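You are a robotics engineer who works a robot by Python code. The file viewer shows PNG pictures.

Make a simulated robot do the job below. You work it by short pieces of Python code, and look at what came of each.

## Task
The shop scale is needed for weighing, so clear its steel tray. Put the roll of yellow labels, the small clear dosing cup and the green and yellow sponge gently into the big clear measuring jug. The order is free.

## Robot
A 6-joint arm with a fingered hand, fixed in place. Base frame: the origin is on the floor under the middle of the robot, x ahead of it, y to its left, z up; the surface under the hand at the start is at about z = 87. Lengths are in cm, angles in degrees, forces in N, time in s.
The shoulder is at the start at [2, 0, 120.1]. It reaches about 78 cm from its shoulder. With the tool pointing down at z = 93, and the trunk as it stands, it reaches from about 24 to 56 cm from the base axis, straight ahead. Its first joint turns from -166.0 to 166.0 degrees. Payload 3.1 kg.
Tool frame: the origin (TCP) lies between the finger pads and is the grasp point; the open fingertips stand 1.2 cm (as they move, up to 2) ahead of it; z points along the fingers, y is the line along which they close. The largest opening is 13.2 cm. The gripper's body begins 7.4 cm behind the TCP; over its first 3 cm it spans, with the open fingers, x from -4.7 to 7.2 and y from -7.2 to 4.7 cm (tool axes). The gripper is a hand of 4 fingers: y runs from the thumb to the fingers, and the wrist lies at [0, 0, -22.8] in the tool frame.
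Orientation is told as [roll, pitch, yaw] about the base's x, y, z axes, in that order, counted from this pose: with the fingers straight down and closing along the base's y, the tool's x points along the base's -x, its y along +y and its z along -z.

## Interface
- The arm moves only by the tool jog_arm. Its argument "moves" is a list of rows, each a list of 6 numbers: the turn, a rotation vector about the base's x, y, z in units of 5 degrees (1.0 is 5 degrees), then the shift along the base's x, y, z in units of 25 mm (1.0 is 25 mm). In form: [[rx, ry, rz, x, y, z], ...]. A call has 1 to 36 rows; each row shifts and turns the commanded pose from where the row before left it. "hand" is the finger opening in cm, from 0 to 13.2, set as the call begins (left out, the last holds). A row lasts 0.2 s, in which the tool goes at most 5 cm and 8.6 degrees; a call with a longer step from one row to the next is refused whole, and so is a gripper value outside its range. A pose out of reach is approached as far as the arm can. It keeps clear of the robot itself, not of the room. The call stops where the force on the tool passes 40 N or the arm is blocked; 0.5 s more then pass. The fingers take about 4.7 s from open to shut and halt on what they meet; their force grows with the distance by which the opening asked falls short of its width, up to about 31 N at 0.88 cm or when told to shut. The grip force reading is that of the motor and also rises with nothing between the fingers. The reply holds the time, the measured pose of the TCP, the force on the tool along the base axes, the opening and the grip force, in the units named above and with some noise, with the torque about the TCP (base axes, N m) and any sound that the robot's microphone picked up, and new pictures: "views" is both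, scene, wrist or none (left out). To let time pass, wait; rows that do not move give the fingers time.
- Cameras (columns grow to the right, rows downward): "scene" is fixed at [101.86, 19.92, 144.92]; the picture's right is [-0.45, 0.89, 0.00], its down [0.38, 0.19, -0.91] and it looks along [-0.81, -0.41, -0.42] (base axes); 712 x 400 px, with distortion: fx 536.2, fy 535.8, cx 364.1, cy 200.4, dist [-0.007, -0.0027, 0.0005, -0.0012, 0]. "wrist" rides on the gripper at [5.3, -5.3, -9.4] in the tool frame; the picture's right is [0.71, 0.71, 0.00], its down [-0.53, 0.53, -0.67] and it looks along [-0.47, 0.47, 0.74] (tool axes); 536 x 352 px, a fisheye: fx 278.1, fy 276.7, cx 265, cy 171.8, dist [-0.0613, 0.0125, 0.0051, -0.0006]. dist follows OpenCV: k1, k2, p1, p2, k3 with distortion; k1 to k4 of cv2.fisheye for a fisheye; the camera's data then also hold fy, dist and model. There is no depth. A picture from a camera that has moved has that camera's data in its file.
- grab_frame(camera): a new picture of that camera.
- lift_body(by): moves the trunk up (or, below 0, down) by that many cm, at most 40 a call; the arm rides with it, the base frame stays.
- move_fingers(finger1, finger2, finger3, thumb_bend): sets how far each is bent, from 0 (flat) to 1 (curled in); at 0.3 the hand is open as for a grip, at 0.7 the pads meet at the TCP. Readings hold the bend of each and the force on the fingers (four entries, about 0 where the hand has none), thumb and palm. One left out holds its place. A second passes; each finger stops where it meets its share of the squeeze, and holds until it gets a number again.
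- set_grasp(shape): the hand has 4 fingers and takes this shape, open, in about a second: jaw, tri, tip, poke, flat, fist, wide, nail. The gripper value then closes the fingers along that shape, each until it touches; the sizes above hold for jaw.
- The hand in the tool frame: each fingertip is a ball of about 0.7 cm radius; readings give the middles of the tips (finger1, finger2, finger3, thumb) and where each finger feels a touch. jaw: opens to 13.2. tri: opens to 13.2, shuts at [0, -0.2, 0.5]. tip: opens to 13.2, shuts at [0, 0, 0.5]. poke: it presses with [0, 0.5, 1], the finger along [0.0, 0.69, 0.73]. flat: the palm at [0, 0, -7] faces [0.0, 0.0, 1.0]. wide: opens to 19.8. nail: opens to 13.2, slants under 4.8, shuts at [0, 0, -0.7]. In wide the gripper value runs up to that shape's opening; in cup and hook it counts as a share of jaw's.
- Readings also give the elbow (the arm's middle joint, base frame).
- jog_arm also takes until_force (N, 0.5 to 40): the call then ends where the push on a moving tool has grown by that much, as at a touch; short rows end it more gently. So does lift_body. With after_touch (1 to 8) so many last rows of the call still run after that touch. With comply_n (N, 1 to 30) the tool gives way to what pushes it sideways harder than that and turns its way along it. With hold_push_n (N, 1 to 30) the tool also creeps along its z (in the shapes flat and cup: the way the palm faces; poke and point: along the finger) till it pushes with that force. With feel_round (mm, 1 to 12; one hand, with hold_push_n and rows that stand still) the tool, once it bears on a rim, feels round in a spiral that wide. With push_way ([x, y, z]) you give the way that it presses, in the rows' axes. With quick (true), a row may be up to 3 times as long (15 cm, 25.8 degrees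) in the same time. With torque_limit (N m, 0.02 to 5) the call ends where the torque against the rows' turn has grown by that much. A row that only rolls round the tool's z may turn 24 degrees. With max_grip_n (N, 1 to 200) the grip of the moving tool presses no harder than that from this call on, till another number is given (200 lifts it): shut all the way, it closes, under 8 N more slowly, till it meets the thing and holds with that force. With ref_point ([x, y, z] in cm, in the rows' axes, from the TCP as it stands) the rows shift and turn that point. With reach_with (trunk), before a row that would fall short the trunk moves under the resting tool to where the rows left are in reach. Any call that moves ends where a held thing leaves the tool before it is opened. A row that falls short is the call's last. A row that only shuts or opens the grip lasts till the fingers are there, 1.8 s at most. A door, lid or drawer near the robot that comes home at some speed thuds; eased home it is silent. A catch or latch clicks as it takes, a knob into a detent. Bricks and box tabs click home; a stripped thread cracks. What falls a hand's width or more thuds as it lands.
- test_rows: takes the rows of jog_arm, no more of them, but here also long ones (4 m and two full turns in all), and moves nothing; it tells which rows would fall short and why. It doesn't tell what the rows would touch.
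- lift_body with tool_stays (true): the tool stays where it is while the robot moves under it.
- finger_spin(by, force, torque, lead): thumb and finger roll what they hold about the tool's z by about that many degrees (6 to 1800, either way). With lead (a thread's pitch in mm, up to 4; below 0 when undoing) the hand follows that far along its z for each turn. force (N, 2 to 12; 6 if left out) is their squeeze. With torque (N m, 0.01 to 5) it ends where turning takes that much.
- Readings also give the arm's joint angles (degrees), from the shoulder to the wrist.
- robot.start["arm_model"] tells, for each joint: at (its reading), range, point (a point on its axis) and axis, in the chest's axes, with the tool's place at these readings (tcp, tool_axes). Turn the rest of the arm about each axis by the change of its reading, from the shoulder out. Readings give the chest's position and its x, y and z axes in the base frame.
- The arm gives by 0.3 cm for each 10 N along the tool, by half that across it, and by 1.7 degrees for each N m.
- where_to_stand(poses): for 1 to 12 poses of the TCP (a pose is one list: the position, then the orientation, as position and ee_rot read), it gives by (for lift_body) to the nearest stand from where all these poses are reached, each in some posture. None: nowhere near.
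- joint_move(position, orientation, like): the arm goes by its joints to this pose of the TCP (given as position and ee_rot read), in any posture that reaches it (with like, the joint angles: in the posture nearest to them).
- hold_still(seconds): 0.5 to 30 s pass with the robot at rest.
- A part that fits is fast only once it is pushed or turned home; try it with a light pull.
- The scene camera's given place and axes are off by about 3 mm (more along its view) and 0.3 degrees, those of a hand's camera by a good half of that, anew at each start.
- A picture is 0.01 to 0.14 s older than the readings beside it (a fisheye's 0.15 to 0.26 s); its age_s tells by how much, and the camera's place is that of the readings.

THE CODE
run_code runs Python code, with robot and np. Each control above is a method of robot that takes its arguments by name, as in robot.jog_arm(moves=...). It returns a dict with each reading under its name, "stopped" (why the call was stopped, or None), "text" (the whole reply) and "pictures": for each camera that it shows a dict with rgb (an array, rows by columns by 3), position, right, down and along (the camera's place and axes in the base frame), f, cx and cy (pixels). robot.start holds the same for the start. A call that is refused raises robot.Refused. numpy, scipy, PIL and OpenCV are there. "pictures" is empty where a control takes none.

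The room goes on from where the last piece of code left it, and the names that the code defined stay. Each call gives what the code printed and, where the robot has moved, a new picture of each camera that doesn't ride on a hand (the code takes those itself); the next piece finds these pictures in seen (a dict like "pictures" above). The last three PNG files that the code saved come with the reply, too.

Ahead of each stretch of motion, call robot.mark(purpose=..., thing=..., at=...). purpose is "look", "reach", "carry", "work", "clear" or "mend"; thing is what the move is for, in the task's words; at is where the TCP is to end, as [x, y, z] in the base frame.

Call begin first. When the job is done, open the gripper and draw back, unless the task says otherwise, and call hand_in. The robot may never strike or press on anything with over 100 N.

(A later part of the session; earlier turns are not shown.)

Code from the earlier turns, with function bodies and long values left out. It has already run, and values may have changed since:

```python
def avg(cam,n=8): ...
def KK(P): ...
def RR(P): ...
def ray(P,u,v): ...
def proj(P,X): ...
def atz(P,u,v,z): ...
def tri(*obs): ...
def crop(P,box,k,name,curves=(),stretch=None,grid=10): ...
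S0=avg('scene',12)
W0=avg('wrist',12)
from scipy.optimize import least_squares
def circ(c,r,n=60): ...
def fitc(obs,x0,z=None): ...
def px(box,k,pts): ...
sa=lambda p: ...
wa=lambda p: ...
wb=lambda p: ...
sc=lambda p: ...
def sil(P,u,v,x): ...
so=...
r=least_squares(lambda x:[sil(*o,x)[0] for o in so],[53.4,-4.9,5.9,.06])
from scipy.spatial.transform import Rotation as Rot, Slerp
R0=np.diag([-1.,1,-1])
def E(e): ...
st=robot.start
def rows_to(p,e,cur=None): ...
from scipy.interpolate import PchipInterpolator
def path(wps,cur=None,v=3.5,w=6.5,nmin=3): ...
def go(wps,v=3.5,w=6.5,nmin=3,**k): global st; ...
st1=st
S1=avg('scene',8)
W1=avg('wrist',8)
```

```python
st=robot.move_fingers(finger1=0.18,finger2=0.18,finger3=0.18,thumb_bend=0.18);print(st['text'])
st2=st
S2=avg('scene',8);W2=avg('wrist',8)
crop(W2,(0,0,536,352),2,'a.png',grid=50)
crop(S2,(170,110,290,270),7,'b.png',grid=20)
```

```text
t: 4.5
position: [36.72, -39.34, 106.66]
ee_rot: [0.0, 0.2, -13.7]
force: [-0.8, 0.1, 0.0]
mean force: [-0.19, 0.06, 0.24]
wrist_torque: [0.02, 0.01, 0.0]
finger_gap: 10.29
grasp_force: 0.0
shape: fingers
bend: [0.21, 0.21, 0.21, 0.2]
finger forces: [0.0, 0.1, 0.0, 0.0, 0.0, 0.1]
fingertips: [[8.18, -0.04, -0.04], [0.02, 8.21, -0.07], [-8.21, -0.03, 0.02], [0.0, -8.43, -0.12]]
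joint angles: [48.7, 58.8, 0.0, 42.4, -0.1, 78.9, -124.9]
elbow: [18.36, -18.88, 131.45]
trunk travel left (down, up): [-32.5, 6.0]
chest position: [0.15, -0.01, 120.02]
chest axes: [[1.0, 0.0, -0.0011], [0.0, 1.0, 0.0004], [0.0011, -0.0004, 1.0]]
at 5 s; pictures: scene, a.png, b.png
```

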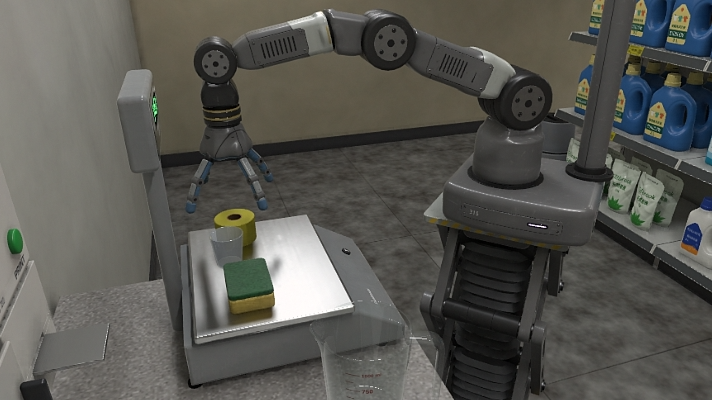

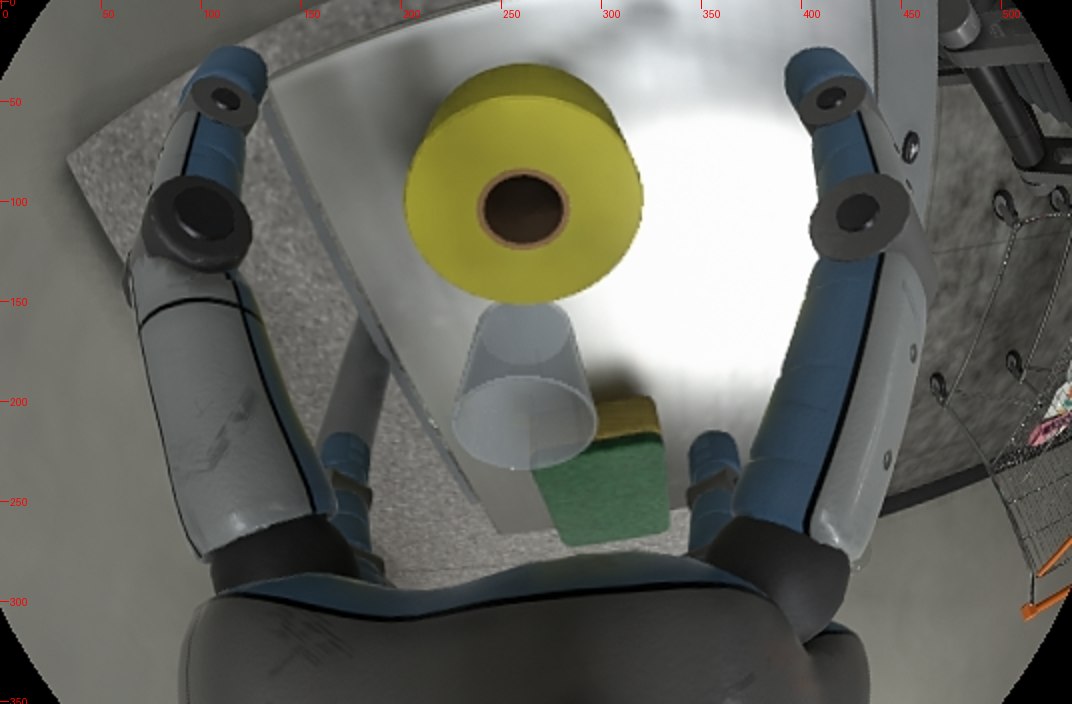

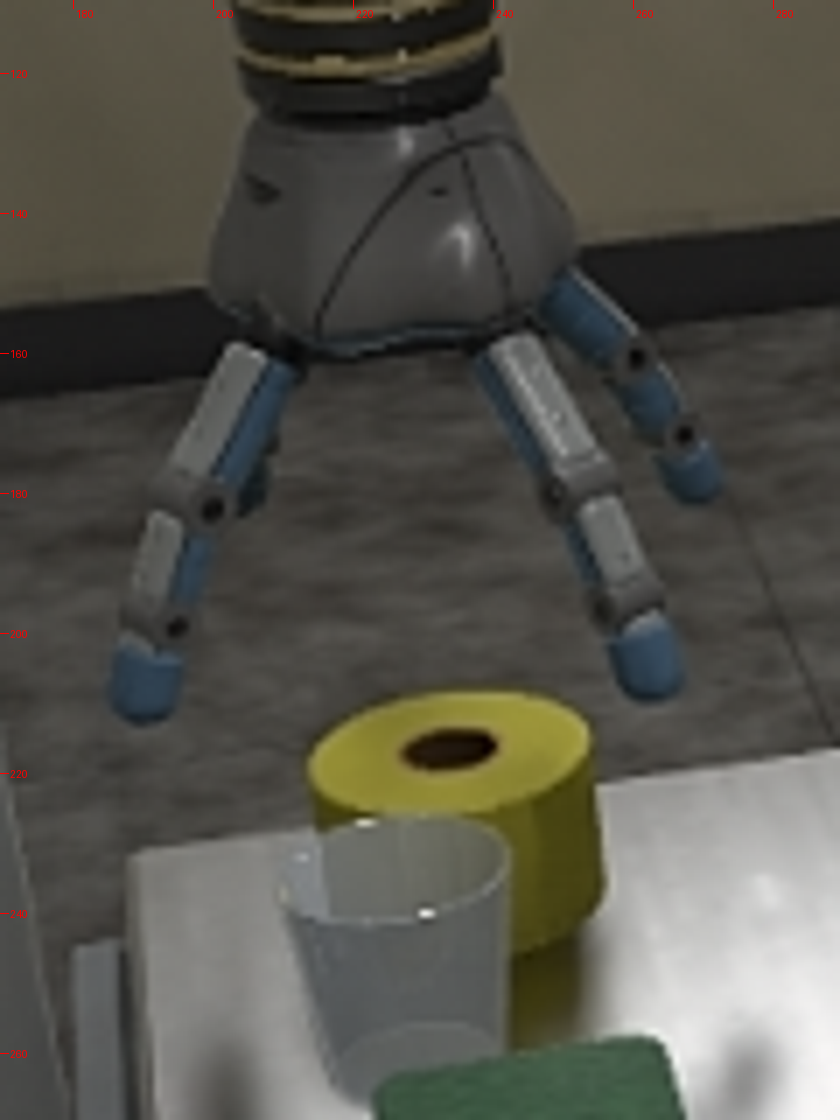

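```python
def TR(s): return E(s['ee_rot']).as_matrix()@R0
def totool(s,X): return (np.array(X)-s['position'])@TR(s)
def fromtool(s,X): return np.array(X)@TR(s).T+s['position']
def inplane(P,s,u,v,ax,val):
    o=totool(s,P['position']); d=ray(P,u,v)@TR(s); return (o+d*(val-o[ax])/d[ax]).round(2)
for w_ in (0.9,1.1):
  for nm,P,s,pts in [('0.3',W0,robot.start,[(825,217),(799,107),(237,222),(256,107)]),('0.41',W1,st1,[(828,215),(760,133),(218,213),(315,153)]),('.18',W2,st2,[(857,212),(831,98),(206,212),(226,98)])]:
    q=px((0,0),2,pts)
    print(w_,nm,[inplane(P,s,*q[0],1,-w_),inplane(P,s,*q[1],1,-w_+.1),inplane(P,s,*q[2],0,w_+.2),inplane(P,s,*q[3],0,w_+.1)])
crop(S1,(180,120,280,220),10,'a.png',curves=[fromtool(st1,st1['fingertips'])],stretch=(0,150))
crop(S0,(265,0,375,75),10,'b.png',curves=[fromtool(robot.start,robot.start['fingertips'])],stretch=(0,150))
w2=lambda p:px((0,0),2,p)
print('roll',fitc([(W1,w2([(403,200),(645,198),(524,92),(524,306),(440,124),(610,124),(440,278),(610,276)])),(W0,wa([(457,370),(335,496),(360,243),(425,290),(420,455),(290,486)])),(S0,sa([(238,138),(524,108),(400,60),(360,183)]))],[36.7,-39.3,102,3.5]))
```

```text
0.9 0.3 [array([ 5.98, -0.9 , -4.23]), array([ 6.93, -0.8 , -1.57]), array([ 1.1 , -5.76, -4.29]), array([ 1.  , -6.84, -1.66])]
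0.9 0.41 [array([ 6.04, -0.9 , -4.02]), array([ 6.14, -0.8 , -1.16]), array([ 1.1 , -6.17, -4.36]), array([ 1.  , -5.69, -1.73])]
0.9 .18 [array([ 6.36, -0.9 , -4.3 ]), array([ 7.5 , -0.8 , -1.63]), array([ 1.1 , -6.29, -4.47]), array([ 1.  , -7.44, -1.99])]
1.1 0.3 [array([ 5.95, -1.1 , -4.47]), array([ 6.87, -1.  , -1.92]), array([ 1.3 , -5.74, -4.53]), array([ 1.2 , -6.77, -2.01])]
1.1 0.41 [array([ 6.01, -1.1 , -4.26]), array([ 6.11, -1.  , -1.52]), array([ 1.3 , -6.13, -4.6 ]), array([ 1.2 , -5.68, -2.08])]
1.1 .18 [array([ 6.32, -1.1 , -4.53]), array([ 7.41, -1.  , -1.97]), array([ 1.3 , -6.25, -4.7 ]), array([ 1.2 , -7.35, -2.33])]
roll (array([ 36.73, -39.48, 101.85,   3.51]), array([ 0.08, -0.02,  0.14, -0.01,  0.1 ,  0.07,  0.08, -0.01, -0.07,
        0.06, -0.12, -0.19, -0.13,  0.03, -0.23,  0.31, -0.08, -0.  ]))
at 5 s; pictures: a.png, b.png
```

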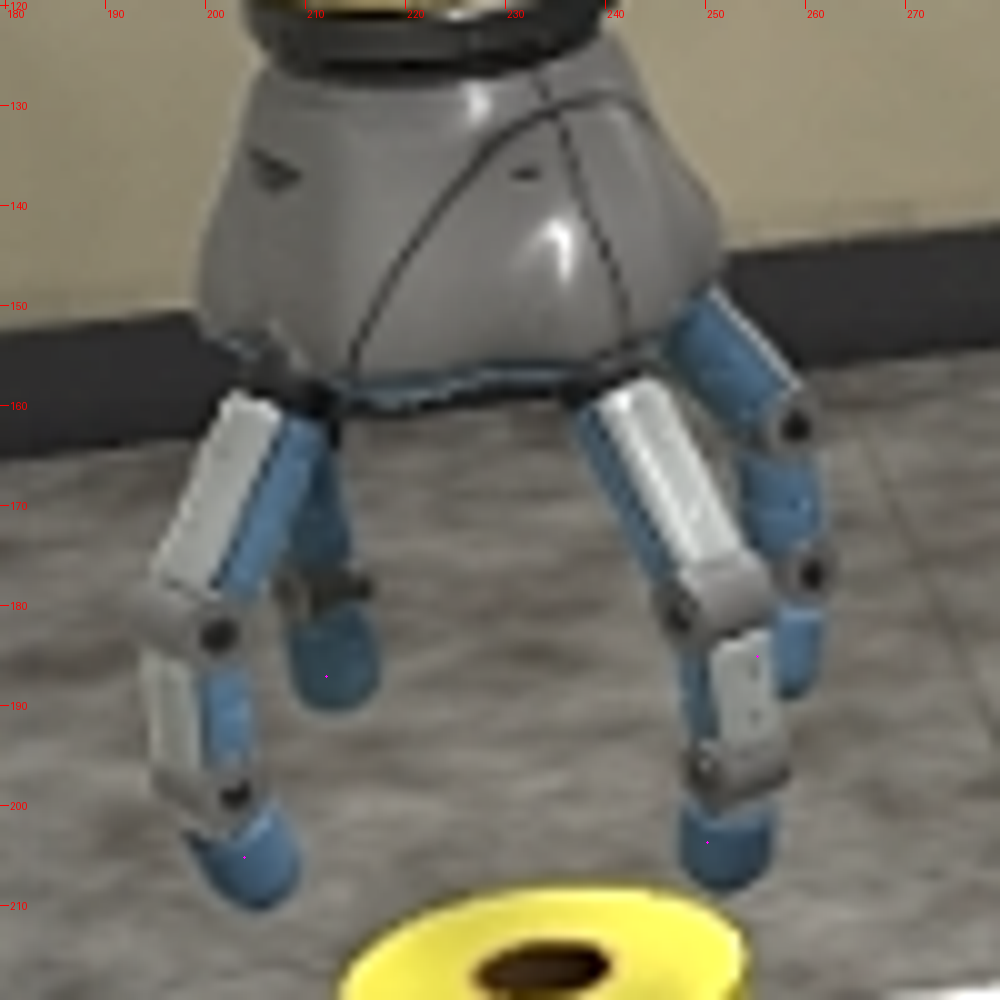

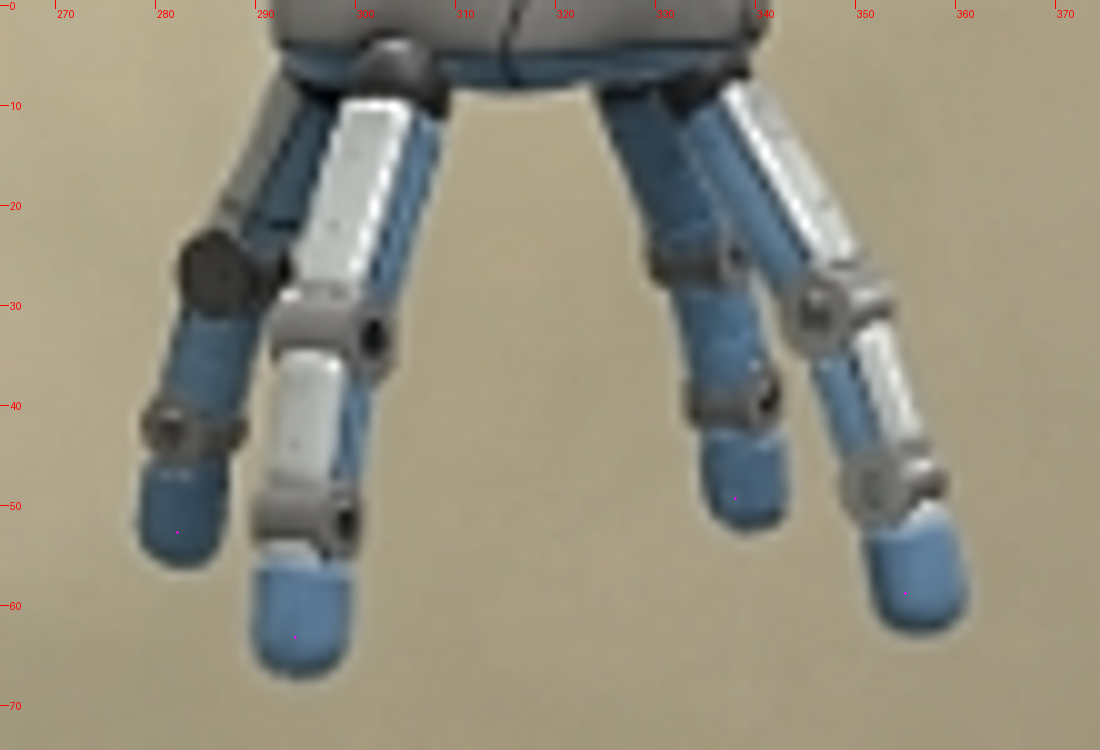

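```python
from scipy.optimize import brentq
L=[4.5,2.75,2.0];B0=np.array([3.5,-7.9])
def fk(a,b):
    an=np.radians([a,a-b,a-1.67*b]); return np.vstack([B0,B0+np.cumsum(np.c_[np.sin(an),np.cos(an)]*np.array(L)[:,None],0)])
def fing(r,z=None):
    if z is None: z=np.interp(r,[0,5.4,7.3,8.3,9.6],[.5,.6,.5,-.06,-1.1])
    x=least_squares(lambda x:fk(*x)[-1]-[r,z],[30,25],bounds=([-60,0],[90,90])).x; return fk(*x)
DIRS=np.array([[1,0],[0,1],[-1,0],[0,-1.]])
def handpts(rs):
    out=[];rad=[];lab=[]
    for i,(r,d) in enumerate(zip(rs,DIRS)):
        J=fing(r)
        for k,(ra,rb) in enumerate([(.95,.95),(.95,.8),(.8,.7)]):
            for t in np.linspace(0,1,8):
                p=J[k]*(1-t)+J[k+1]*t; out.append([p[0]*d[0],p[0]*d[1],p[1]]);rad.append(ra*(1-t)+rb*t);lab.append(f'f{i+1}.{k}')
    for rr in np.linspace(0,3.8,12):
        for t in np.linspace(0,2*np.pi,40): out.append([rr*np.cos(t),rr*np.sin(t),-7.6]);rad.append(.6);lab.append('palm')
    out.append([5.3,-5.3,-9.6]);rad.append(2.2);lab.append('cam')
    return np.array(out),np.array(rad),np.array(lab)
JUG=np.array([53.4,-4.9,101.6]);JR=5.82;JT=.078
def jugclear(X,rad):
    r=np.hypot(*(X[:,:2]-JUG[:2]).T); z=np.minimum(X[:,2],JUG[2]-.1); rw=JR+JT*(z-JUG[2])
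    return np.hypot(r-rw,X[:,2]-z)-.12-rad
def ori(az,tau):
    u=np.array([np.cos(np.radians(az)),np.sin(np.radians(az)),0])
    return Rot.from_rotvec(np.cross([0,0,1],u)*tau,degrees=True)*E([0,0,az-45])
def tcp_for(pinch,R,r): return np.array(pinch)-R.as_matrix()@R0@np.array([-r/2,r/2,.58])
def report(p,R,rs):
    H,rad,lab=handpts(rs); X=H@(R.as_matrix()@R0).T+p; c=jugclear(X,rad)
    return {str(l):round(float(c[lab==l].min()),2) for l in np.unique(lab) if c[lab==l].min()<1.0}
print(fing(5.42).round(2),fing(7.25).round(2),fing(8.4).round(2))
for tau in (0,4,6,8,10):
  for zt in (94.2,93.6):
    R=ori(-15,tau);p=tcp_for([53.4,-4.9,zt],R,5.85);print(tau,zt,report(p,R,[8.5,5.9,5.9,8.5]))
for P,pts in [(W1,[(403,200),(645,198),(524,92),(524,306),(440,124),(610,124),(440,278),(610,276)]),(W2,[(403,200),(644,198),(524,95),(524,304)])]:
    print(fitc([(P,w2(pts))],[36.7,-39.3,102,3.5],z=101.85))
crop(W2,(190,20,350,290),4,'a.png',curves=[circ([36.65,-39.5,101.85],3.5),circ([36.65,-39.5,97.45],3.5),circ([43.75,-35.2,102.96],2.65),circ([43.75,-35.2,97.5],2.0)])
```

```text
[[ 3.5  -7.9 ]
 [ 5.85 -4.07]
 [ 5.99 -1.32]
 [ 5.42  0.6 ]] [[ 3.5  -7.9 ]
 [ 5.73 -3.99]
 [ 6.72 -1.43]
 [ 7.25  0.5 ]] [[ 3.5  -7.9 ]
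 [ 6.34 -4.41]
 [ 7.66 -2.  ]
 [ 8.4  -0.14]]
0 94.2 {'f1.0': 0.65, 'f2.0': 0.34, 'f2.1': 0.03, 'f2.2': 0.03, 'f3.0': 0.34, 'f3.1': 0.03, 'f3.2': 0.03, 'f4.0': 0.65, 'palm': 0.16}
0 93.6 {'f1.0': 0.31, 'f2.0': 0.29, 'f2.1': -0.01, 'f2.2': -0.01, 'f3.0': 0.29, 'f3.1': -0.01, 'f3.2': -0.01, 'f4.0': 0.31, 'palm': -0.44}
4 94.2 {'f1.0': 0.52, 'f2.0': 0.32, 'f2.1': 0.02, 'f2.2': 0.02, 'f3.0': 0.32, 'f3.1': 0.02, 'f3.2': 0.02, 'f4.0': 0.52, 'palm': 0.49}
4 93.6 {'f1.0': 0.16, 'f2.0': 0.27, 'f2.1': -0.03, 'f2.2': -0.03, 'f3.0': 0.27, 'f3.1': -0.03, 'f3.2': -0.03, 'f4.0': 0.16, 'palm': -0.1}
6 94.2 {'f1.0': 0.49, 'f2.0': 0.3, 'f2.1': 0.01, 'f2.2': 0.01, 'f3.0': 0.3, 'f3.1': 0.01, 'f3.2': 0.01, 'f4.0': 0.49, 'palm': 0.67}
6 93.6 {'f1.0': 0.06, 'f2.0': 0.25, 'f2.1': -0.04, 'f2.2': -0.04, 'f3.0': 0.25, 'f3.1': -0.04, 'f3.2': -0.04, 'f4.0': 0.06, 'palm': 0.08}
8 94.2 {'f1.0': 0.44, 'f2.0': 0.27, 'f2.1': 0.0, 'f2.2': 0.0, 'f3.0': 0.27, 'f3.1': 0.0, 'f3.2': 0.0, 'f4.0': 0.44, 'palm': 0.85}
8 93.6 {'f1.0': 0.05, 'f2.0': 0.22, 'f2.1': -0.05, 'f2.2': -0.05, 'f3.0': 0.22, 'f3.1': -0.05, 'f3.2': -0.05, 'f4.0': 0.05, 'palm': 0.28}
10 94.2 {'f1.0': 0.45, 'f2.0': 0.24, 'f2.1': -0.01, 'f2.2': -0.01, 'f3.0': 0.24, 'f3.1': -0.01, 'f3.2': -0.01, 'f4.0': 0.45}
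10 93.6 {'f1.0': -0.02, 'f2.0': 0.19, 'f2.1': -0.06, 'f2.2': -0.06, 'f3.0': 0.19, 'f3.1': -0.06, 'f3.2': -0.06, 'f4.0': -0.02, 'palm': 0.48}
(array([ 36.71, -39.55, 101.85,   3.56]), array([-0.03, -0.03,  0.04, -0.  , -0.03,  0.01,  0.03,  0.01,  0.  ]))
(array([ 36.68, -39.58, 101.85,   3.5 ]), array([ 0.01,  0.01, -0.01, -0.01,  0.  ]))
at 5 s; pictures: a.png
```

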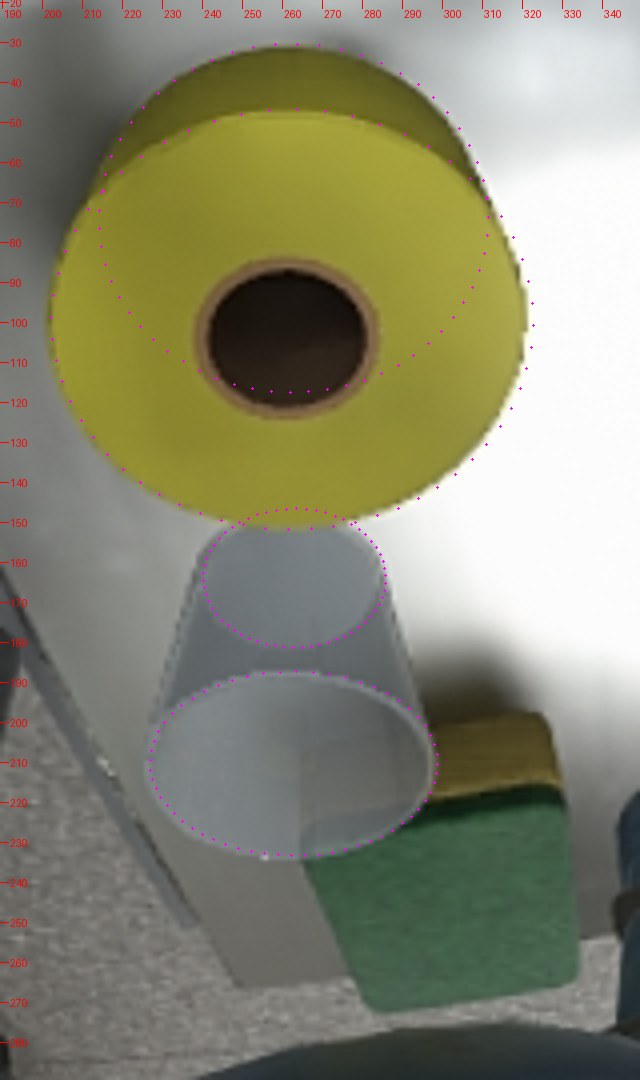

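```python
ROLL=np.array([36.69,-39.56,101.25])
R=ori(31,5);p=tcp_for(ROLL,R,5.94);print(p)
robot.mark(purpose='reach',thing='roll of yellow labels',at=p.round(2).tolist())
go([(p,R)],v=1.6,max_grip_n=16)
print(fromtool(st,st['fingertips']).round(2))
st3=st;S3=avg('scene',6);W3=avg('wrist',6)
crop(W3,(0,0,536,352),2,'a.png',curves=[circ([36.69,-39.56,101.85],3.5),circ([43.78,-35.25,102.96],2.65),fromtool(st,st['fingertips'])],grid=50)
crop(S3,(170,130,290,280),7,'b.png',grid=20)
```

```text
[ 33.14674393 -41.68900304 102.19386572]
t: 6.2
position: [33.11, -41.62, 102.11]
ee_rot: [-3.6, 3.2, -14.3]
force: [0.2, 0.7, -0.2]
wrist_torque: [-0.01, 0.01, 0.0]
finger_gap: 10.49
grasp_force: 0.0
shape: fingers
bend: [0.18, 0.18, 0.18, 0.12]
finger forces: [0.1, 0.1, 0.0, 0.1, 0.0, 0.0]
fingertips: [[8.47, 0.06, -0.11], [0.02, 8.57, -0.1], [-8.51, 0.0, -0.11], [-0.04, -8.5, -0.15]]
joint angles: [51.2, 59.7, 0.0, 50.3, -5.1, 70.4, -125.3]
elbow: [17.84, -19.79, 131.21]
joints allow a turn about the tool's z of: [290.0, -40.0]
trunk travel left (down, up): [-32.5, 6.0]
chest position: [0.14, -0.02, 120.02]
chest axes: [[1.0, 0.0, -0.001], [0.0, 1.0, 0.0005], [0.001, -0.0005, 1.0]]
[[ 24.94 -39.47 102.69]
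 [ 35.18 -33.31 101.67]
 [ 41.35 -43.71 101.74]
 [ 31.09 -49.85 102.79]]
at 6 s; pictures: scene, a.png, b.png
```

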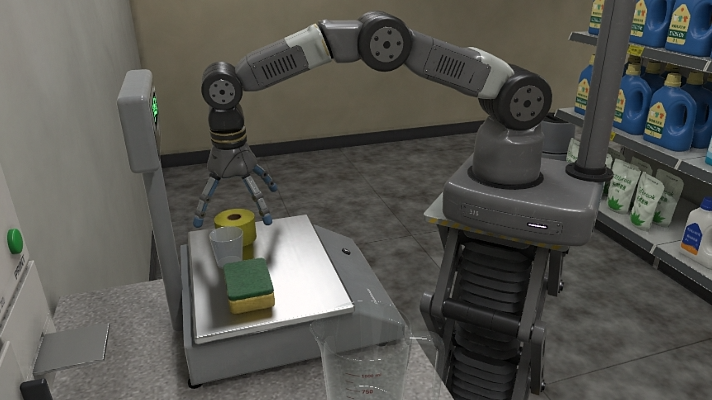

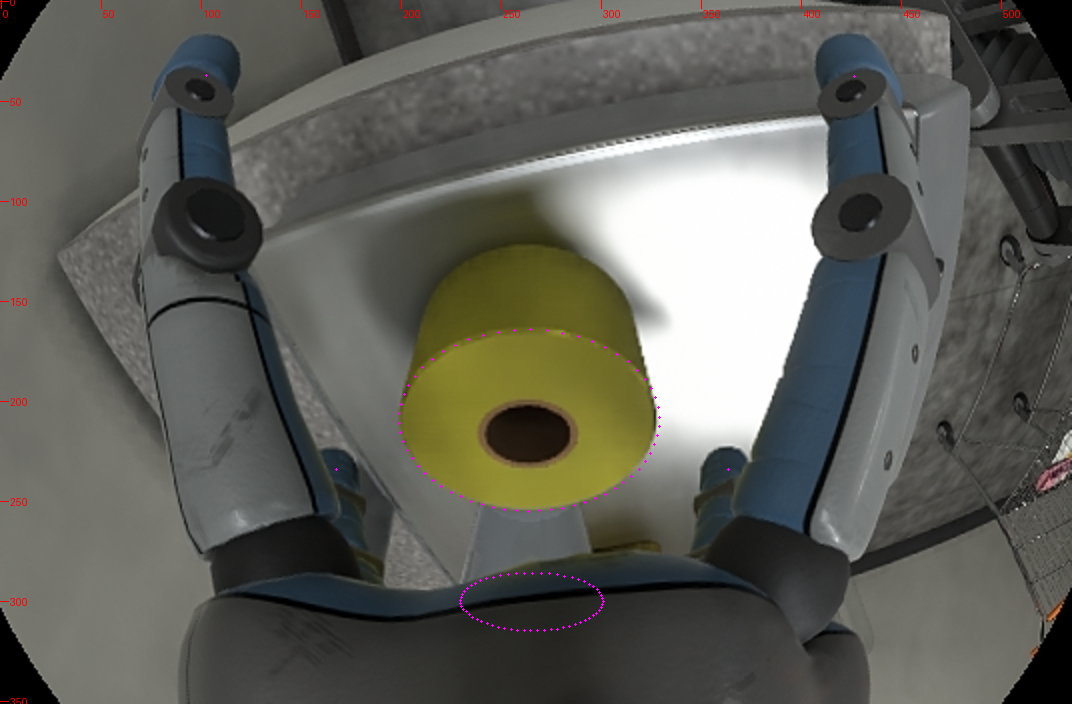

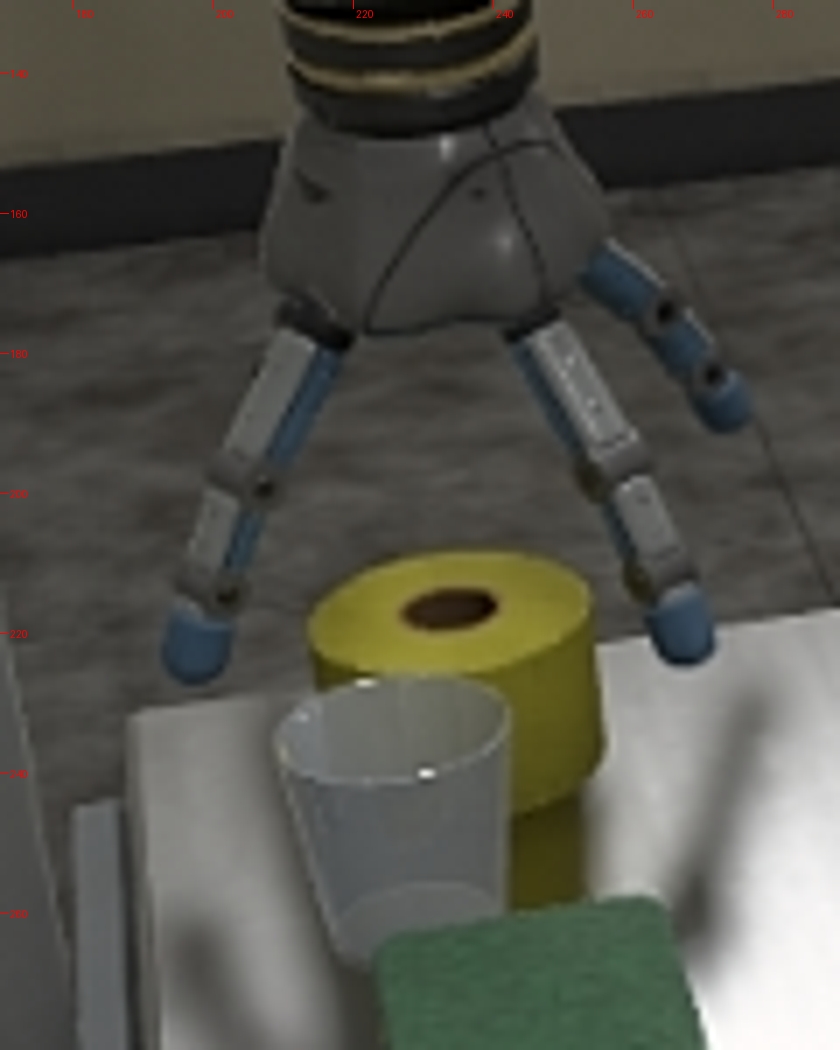

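```python
st=robot.move_fingers(finger2=0.42,finger3=0.42);print(st['text'])
print(fromtool(st,st['fingertips']).round(2))
st4=st;S4=avg('scene',6);W4=avg('wrist',6)
crop(W4,(130,90,400,300),4,'a.png',curves=[circ([36.69,-39.56,101.85],3.5),fromtool(st,st['fingertips'])],grid=50)
crop(S4,(170,130,290,280),7,'b.png',grid=20)
```

```text
t: 7.5
position: [33.09, -41.63, 102.09]
ee_rot: [-3.6, 3.2, -14.3]
force: [0.1, -0.2, 1.1]
mean force: [-0.08, -0.05, 0.28]
wrist_torque: [0.02, 0.01, 0.02]
finger_gap: 10.49
grasp_force: 0.0
shape: fingers
bend: [0.18, 0.35, 0.34, 0.2]
finger forces: [0.0, 0.0, 0.1, 0.0, 0.0, 0.0]
fingertips: [[8.47, 0.06, -0.11], [0.03, 6.49, 0.64], [-6.56, 0.03, 0.64], [-0.04, -8.5, -0.15]]
joint angles: [51.3, 59.7, 0.0, 50.4, -5.1, 70.3, -125.3]
elbow: [17.84, -19.79, 131.21]
trunk travel left (down, up): [-32.5, 6.0]
chest position: [0.14, -0.01, 120.02]
chest axes: [[1.0, 0.0, -0.001], [0.0, 1.0, 0.0004], [0.001, -0.0004, 1.0]]
[[ 24.92 -39.48 102.67]
 [ 34.59 -35.37 101.05]
 [ 39.4  -43.25 101.08]
 [ 31.07 -49.86 102.77]]
at 7 s; pictures: scene, a.png, b.png
```

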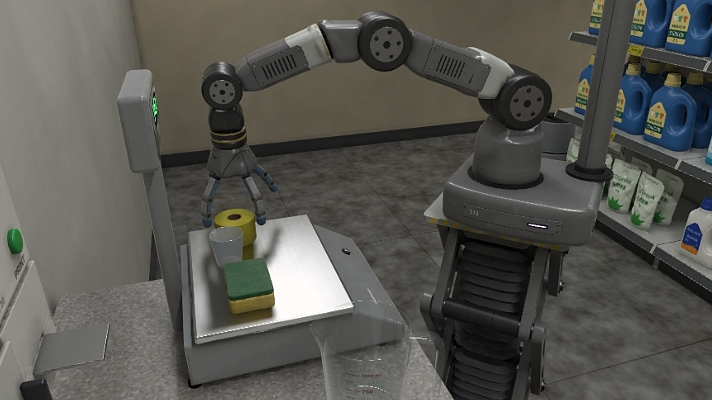

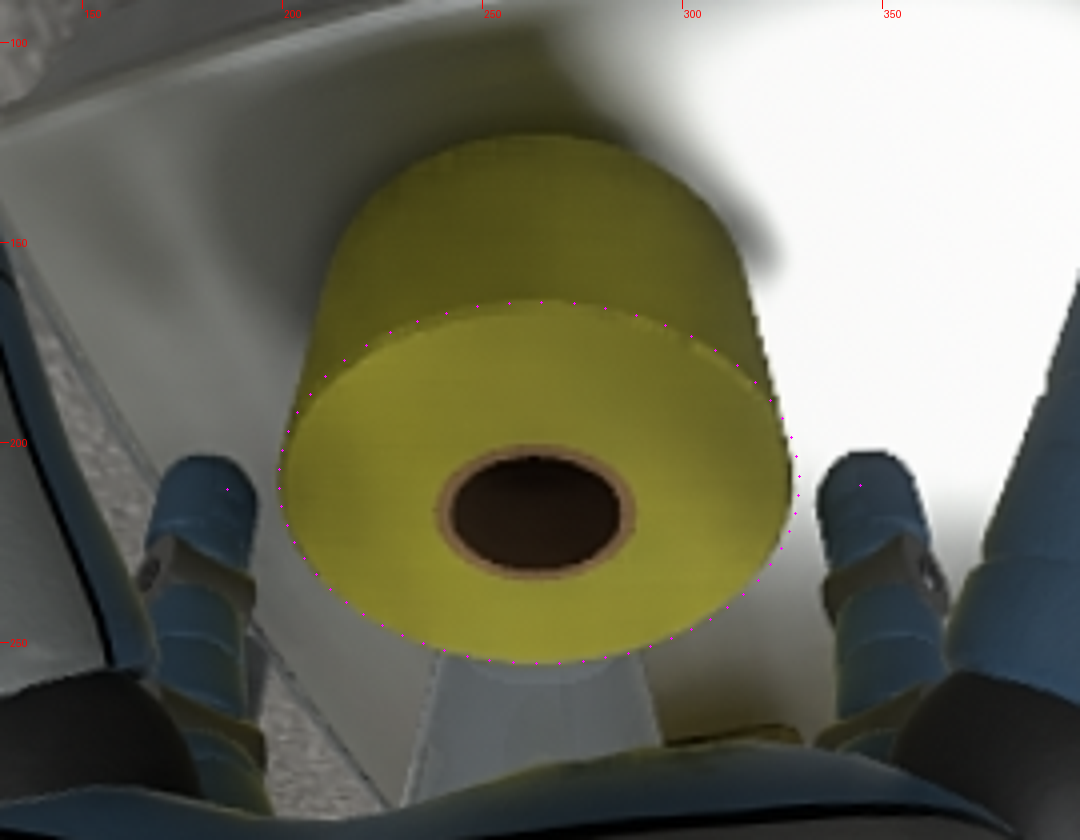

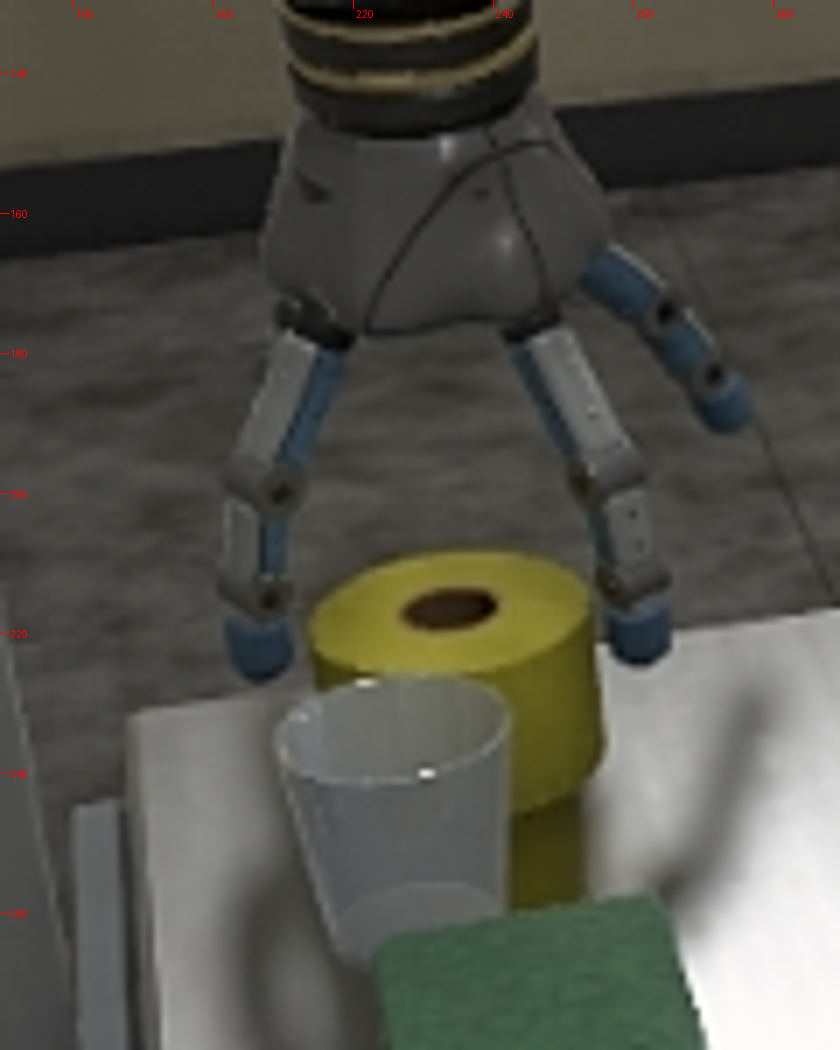

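```python
st=robot.hold_still(seconds=0.7);print(st['text'])
print(fromtool(st,st['fingertips']).round(2))
st4=st;W4=avg('wrist',6)
crop(W4,(130,90,400,300),4,'a.png',curves=[circ([36.69,-39.56,101.85],3.5),fromtool(st,st['fingertips'])],grid=50)
```

```text
t: 8.2
position: [33.09, -41.63, 102.09]
ee_rot: [-3.6, 3.2, -14.3]
force: [-0.4, 0.3, 0.0]
mean force: [0.05, -0.15, 0.27]
wrist_torque: [-0.01, -0.04, -0.02]
finger_gap: 10.49
grasp_force: 0.0
shape: fingers
bend: [0.18, 0.38, 0.37, 0.21]
finger forces: [0.0, 0.0, 0.0, 0.0, 0.0, 0.0]
fingertips: [[8.47, 0.06, -0.11], [0.03, 5.89, 0.59], [-6.02, 0.01, 0.57], [-0.04, -8.5, -0.15]]
joint angles: [51.3, 59.7, 0.0, 50.4, -5.1, 70.3, -125.3]
elbow: [17.84, -19.79, 131.21]
trunk travel left (down, up): [-32.5, 6.0]
chest position: [0.14, -0.01, 120.02]
chest axes: [[1.0, 0.0, -0.001], [0.0, 1.0, 0.0004], [0.001, -0.0004, 1.0]]
[[ 24.92 -39.48 102.67]
 [ 34.45 -35.95 101.13]
 [ 38.88 -43.13 101.19]
 [ 31.07 -49.86 102.77]]
at 8 s; pictures: scene, a.png
```

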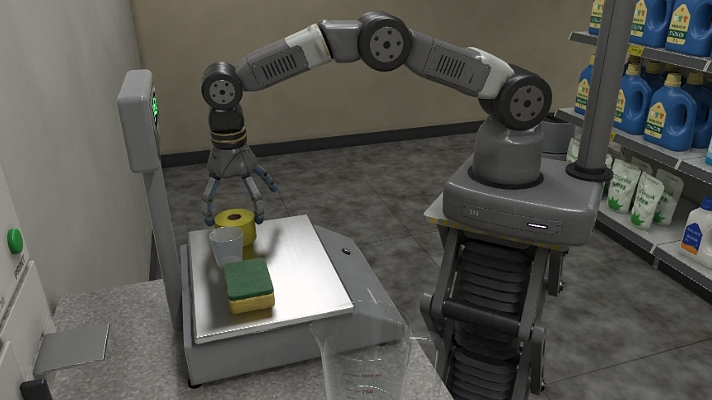

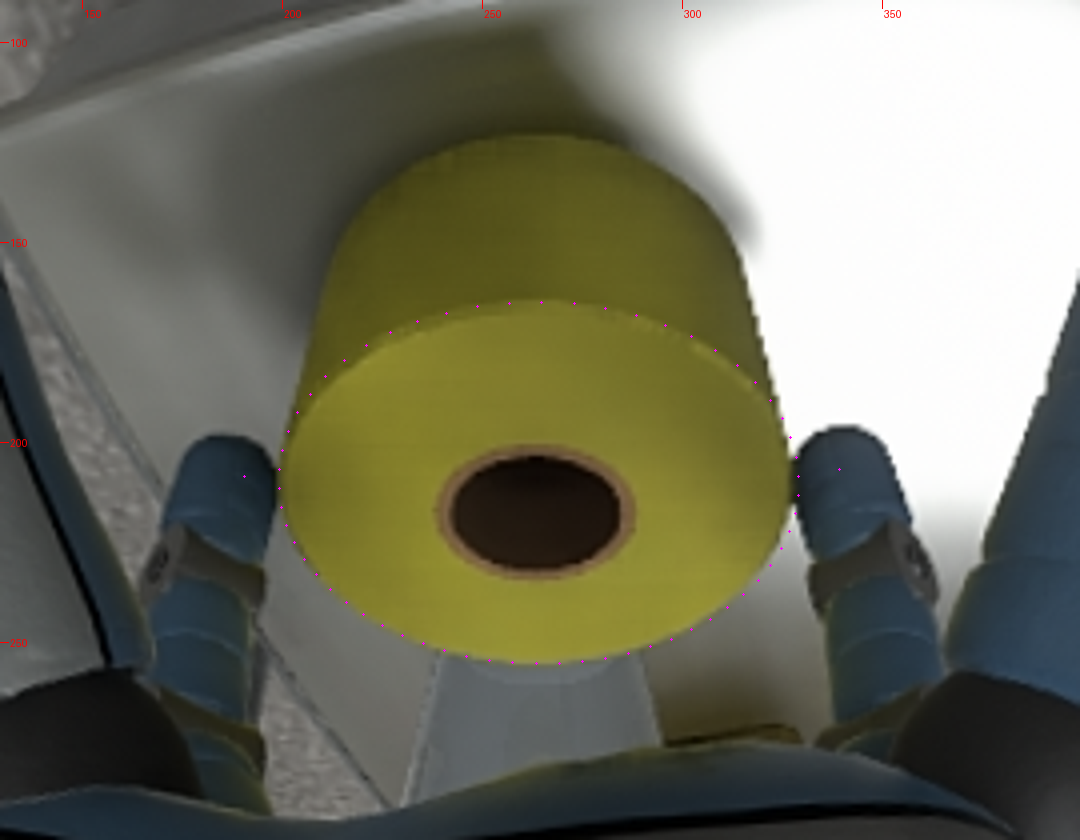

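```python
st=robot.hold_still(seconds=1.0);print(st['text'])
print(fromtool(st,st['fingertips']).round(2))
st4=st;W4=avg('wrist',6)
crop(W4,(130,90,400,300),4,'a.png',curves=[circ([36.69,-39.56,101.85],3.5),fromtool(st,st['fingertips'])],grid=50)
```

```text
t: 9.2
position: [33.02, -41.77, 101.95]
ee_rot: [-3.6, 3.3, -14.3]
force: [-0.5, -0.4, -0.6]
mean force: [0.13, 0.2, 0.04]
wrist_torque: [-0.02, 0.04, 0.03]
finger_gap: 10.49
grasp_force: 1.9
shape: fingers
bend: [0.18, 0.41, 0.4, 0.26]
finger forces: [0.0, 2.3, 2.3, 0.0, 0.0, 0.0]
fingertips: [[8.47, 0.06, -0.11], [0.05, 5.34, 0.53], [-5.63, 0.07, 0.61], [-0.04, -8.5, -0.15]]
touch: [-, [-0.43, 5.14, 0.46], [-5.25, 0.43, 0.52], -]
joint angles: [51.2, 59.8, 0.0, 50.4, -5.1, 70.3, -125.3]
elbow: [17.99, -19.77, 130.72]
trunk travel left (down, up): [-32.5, 6.0]
chest position: [0.15, -0.02, 120.01]
chest axes: [[1.0, 0.0, -0.0011], [0.0, 1.0, 0.0005], [0.0011, -0.0005, 1.0]]
[[ 24.85 -39.62 102.54]
 [ 34.23 -36.61 101.09]
 [ 38.44 -43.12 101.01]
 [ 31.   -50.   102.63]]
at 9 s; pictures: scene, a.png
```

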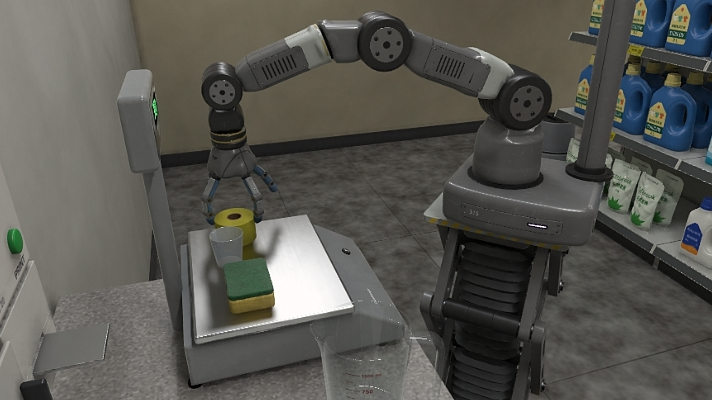

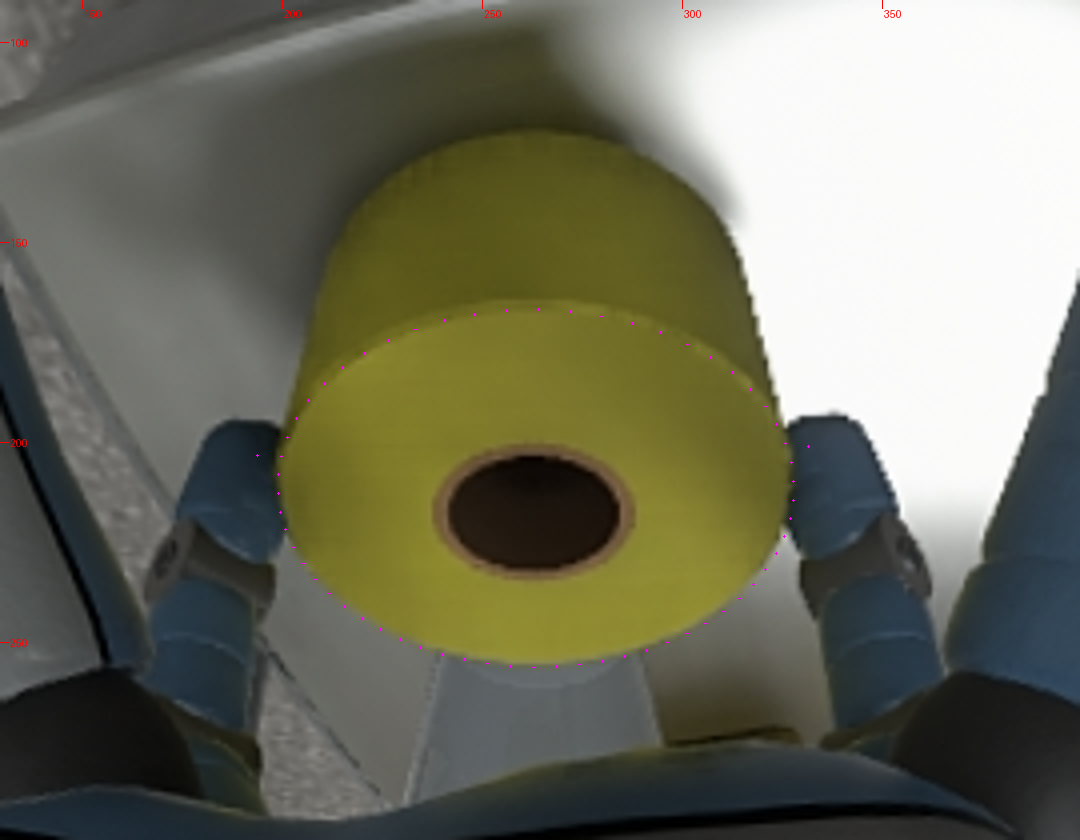

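```python
st=robot.move_fingers(finger2=0.435,finger3=0.44);print(st['text'])
st4=st;W4=avg('wrist',6)
crop(W4,(130,90,400,300),4,'a.png',curves=[circ([36.69,-39.56,101.85],3.5),fromtool(st,st['fingertips'])],grid=50)
```

```text
t: 10.1
position: [33.02, -41.77, 101.96]
ee_rot: [-3.6, 3.2, -14.3]
force: [-0.4, 0.0, -0.7]
mean force: [0.19, 0.13, -0.02]
wrist_torque: [-0.03, 0.03, -0.03]
finger_gap: 10.49
grasp_force: 7.7
shape: fingers
bend: [0.18, 0.42, 0.41, 0.27]
finger forces: [0.0, 7.4, 7.3, 0.0, 0.1, 0.0]
fingertips: [[8.47, 0.06, -0.11], [0.05, 5.34, 0.53], [-5.45, 0.04, 0.47], [-0.04, -8.5, -0.15]]
touch: [-, [-0.33, 5.08, 0.55], [-5.13, 0.25, 0.46], -]
joint angles: [51.2, 59.8, 0.0, 50.4, -5.1, 70.3, -125.3]
elbow: [17.99, -19.77, 130.72]
trunk travel left (down, up): [-32.5, 6.0]
chest position: [0.15, -0.02, 120.01]
chest axes: [[1.0, 0.0, -0.0011], [0.0, 1.0, 0.0005], [0.0011, -0.0005, 1.0]]
at 10 s; pictures: scene, a.png
```

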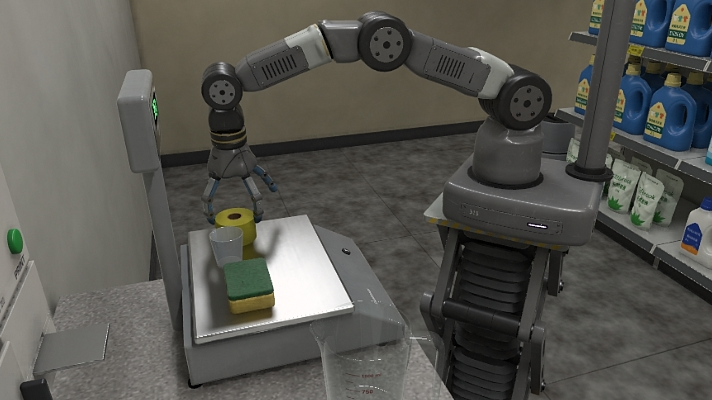

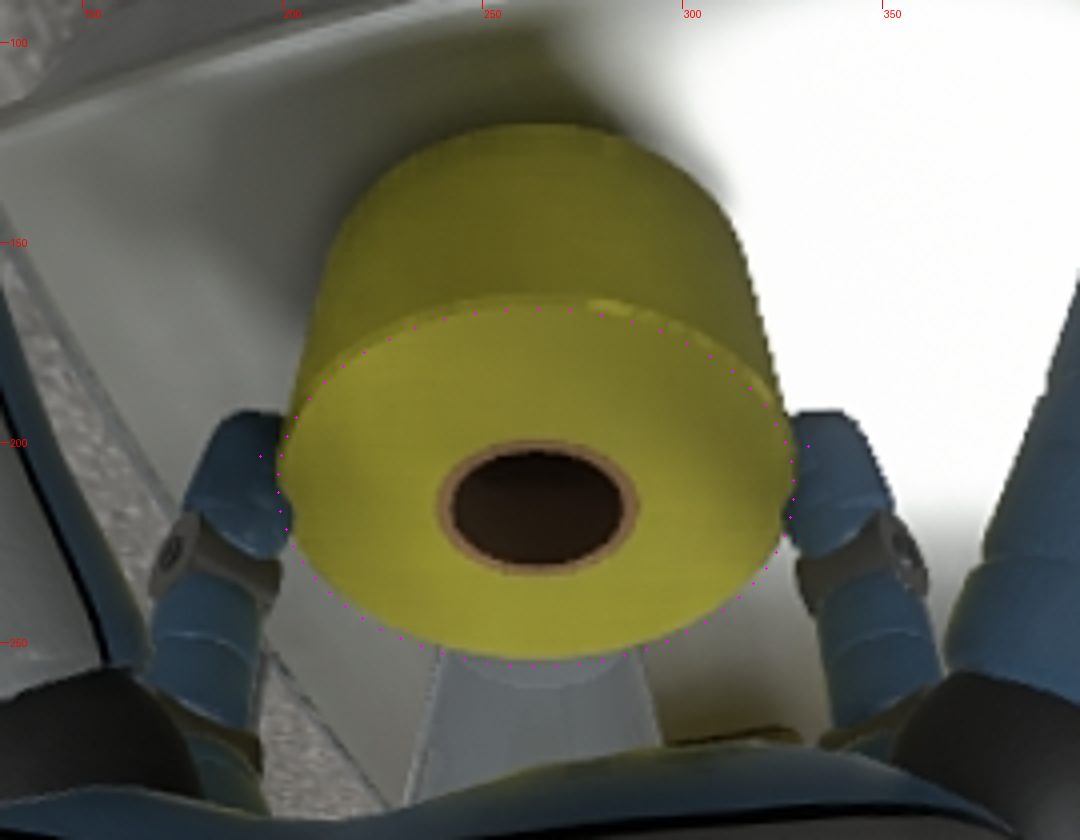

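```python
Rj=ori(-15,5);pj=tcp_for([53.4,-4.9,94.0],Rj,5.6)
robot.mark(purpose='carry',thing='roll of yellow labels',at=pj.round(2).tolist())
go([(np.array(st['position'])+[-.3,.2,3.2],R)],v=1.0)
st5=st;W5=avg('wrist',4)
crop(W5,(130,90,400,300),4,'a.png',grid=50)
```

```text
t: 11.4
position: [32.76, -41.43, 105.3]
ee_rot: [-3.4, 3.9, -14.2]
force: [0.3, 0.2, -0.7]
wrist_torque: [-0.03, 0.02, 0.01]
finger_gap: 10.49
grasp_force: 7.7
shape: fingers
bend: [0.18, 0.42, 0.41, 0.27]
finger forces: [0.0, 7.4, 7.5, 0.1, 0.1, 0.0]
fingertips: [[8.47, 0.06, -0.11], [0.05, 5.34, 0.53], [-5.45, 0.04, 0.47], [-0.04, -8.5, -0.15]]
touch: [-, [-0.33, 5.14, 0.47], [-5.02, 0.26, 0.52], -]
joint angles: [51.3, 57.4, 0.0, 48.1, -5.1, 75.5, -125.8]
elbow: [17.73, -19.5, 132.19]
joints allow a turn about the tool's z of: [290.0, -40.0]
trunk travel left (down, up): [-32.5, 6.0]
chest position: [0.16, -0.03, 120.01]
chest axes: [[1.0, 0.0, -0.0012], [0.0, 1.0, 0.0006], [0.0012, -0.0006, 1.0]]
at 11 s; pictures: scene, a.png
```

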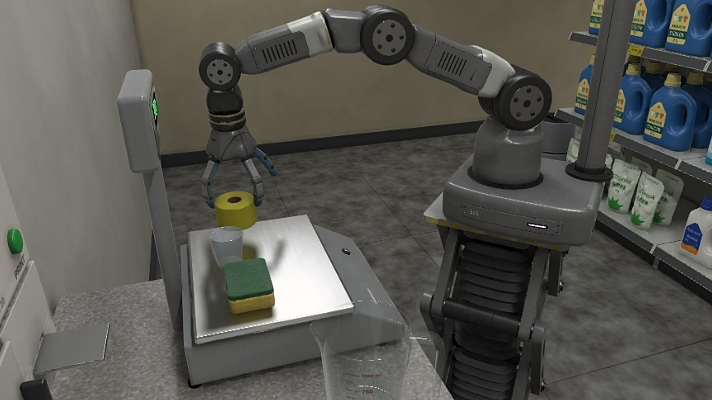

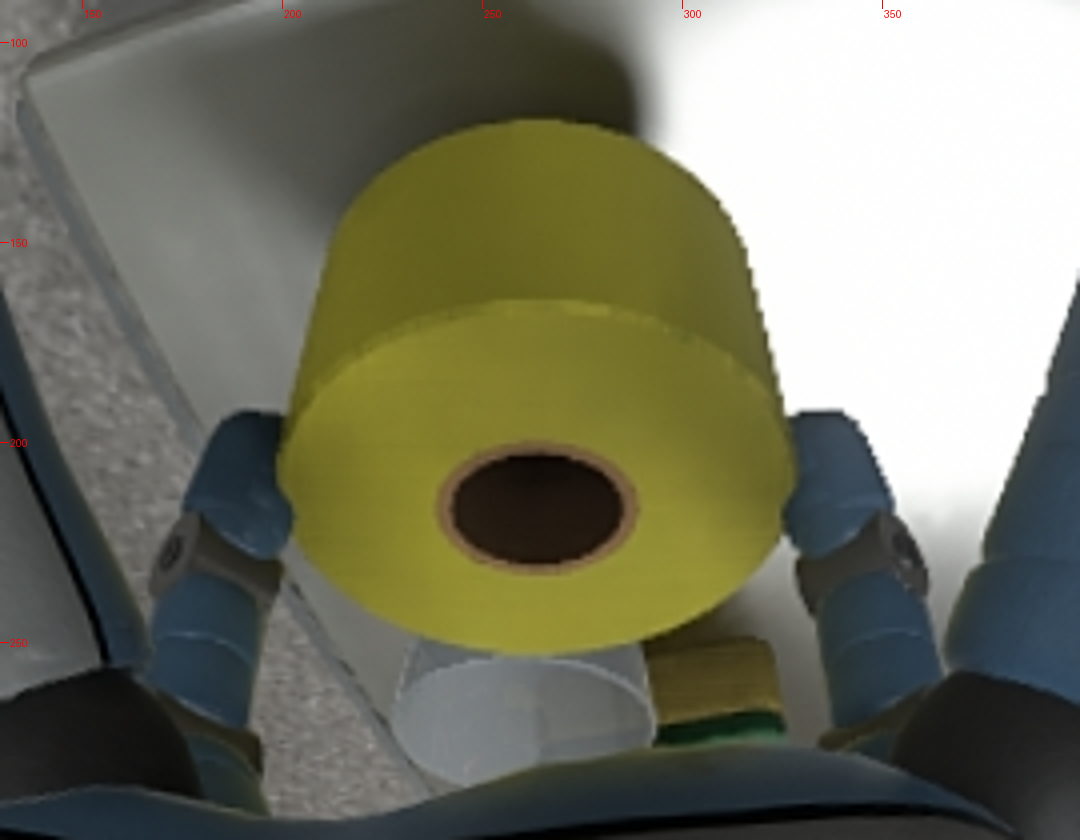

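```python
def wp(pinch,az,tau,r=5.6):
    R=ori(az,tau); return (tcp_for(pinch,R,r),R)
wps=[wp([36.5,-34,108.3],24,5),wp([45,-17,109],0,5),wp([53.4,-4.9,107.3],-15,5)]
print(robot.test_rows(moves=path(wps,v=3))['text'])
go(wps,v=3)
st6=st;S6=avg('scene',10);W6=avg('wrist',10)
crop(W6,(0,0,536,352),2,'a.png',curves=[circ(JUG,6.0),circ([53.4,-4.9,87.2],4.7)],grid=50)
crop(W6,(110,10,420,290),4,'b.png',grid=50,stretch=(30,200))
crop(S6,(280,160,460,400),5,'c.png',grid=20,stretch=(0,200))
```

```text
every row is in reach
fingertips at the last pose, as now bent (base frame): [[45.4, 3.4, 108.8], [54.2, -1.2, 107.4], [52.2, -8.6, 107.5], [42.3, -8.2, 108.9]]
t: 16.6
position: [49.78, -3.88, 108.27]
ee_rot: [-3.9, 3.3, -60.3]
force: [0.8, -0.7, -1.3]
wrist_torque: [0.02, 0.05, 0.01]
finger_gap: 10.49
grasp_force: 7.1
shape: fingers
bend: [0.18, 0.42, 0.41, 0.27]
finger forces: [0.1, 7.2, 7.3, 0.1, 0.1, 0.0]
fingertips: [[8.47, 0.06, -0.11], [0.05, 5.34, 0.53], [-5.45, 0.04, 0.47], [-0.04, -8.5, -0.15]]
touch: [-, [-0.35, 5.09, 0.49], [-5.09, 0.3, 0.52], -]
joint angles: [5.1, 48.5, 0.0, 58.5, 0.6, 77.9, -35.1]
elbow: [24.81, -1.98, 135.62]
joints allow a turn about the tool's z of: [200.0, -130.0]
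trunk travel left (down, up): [-32.5, 6.0]
chest position: [0.22, 0.05, 120.01]
chest axes: [[1.0, 0.0, -0.0016], [0.0, 1.0, -0.0006], [0.0016, 0.0006, 1.0]]
at 17 s; pictures: scene, a.png, b.png, c.png
```

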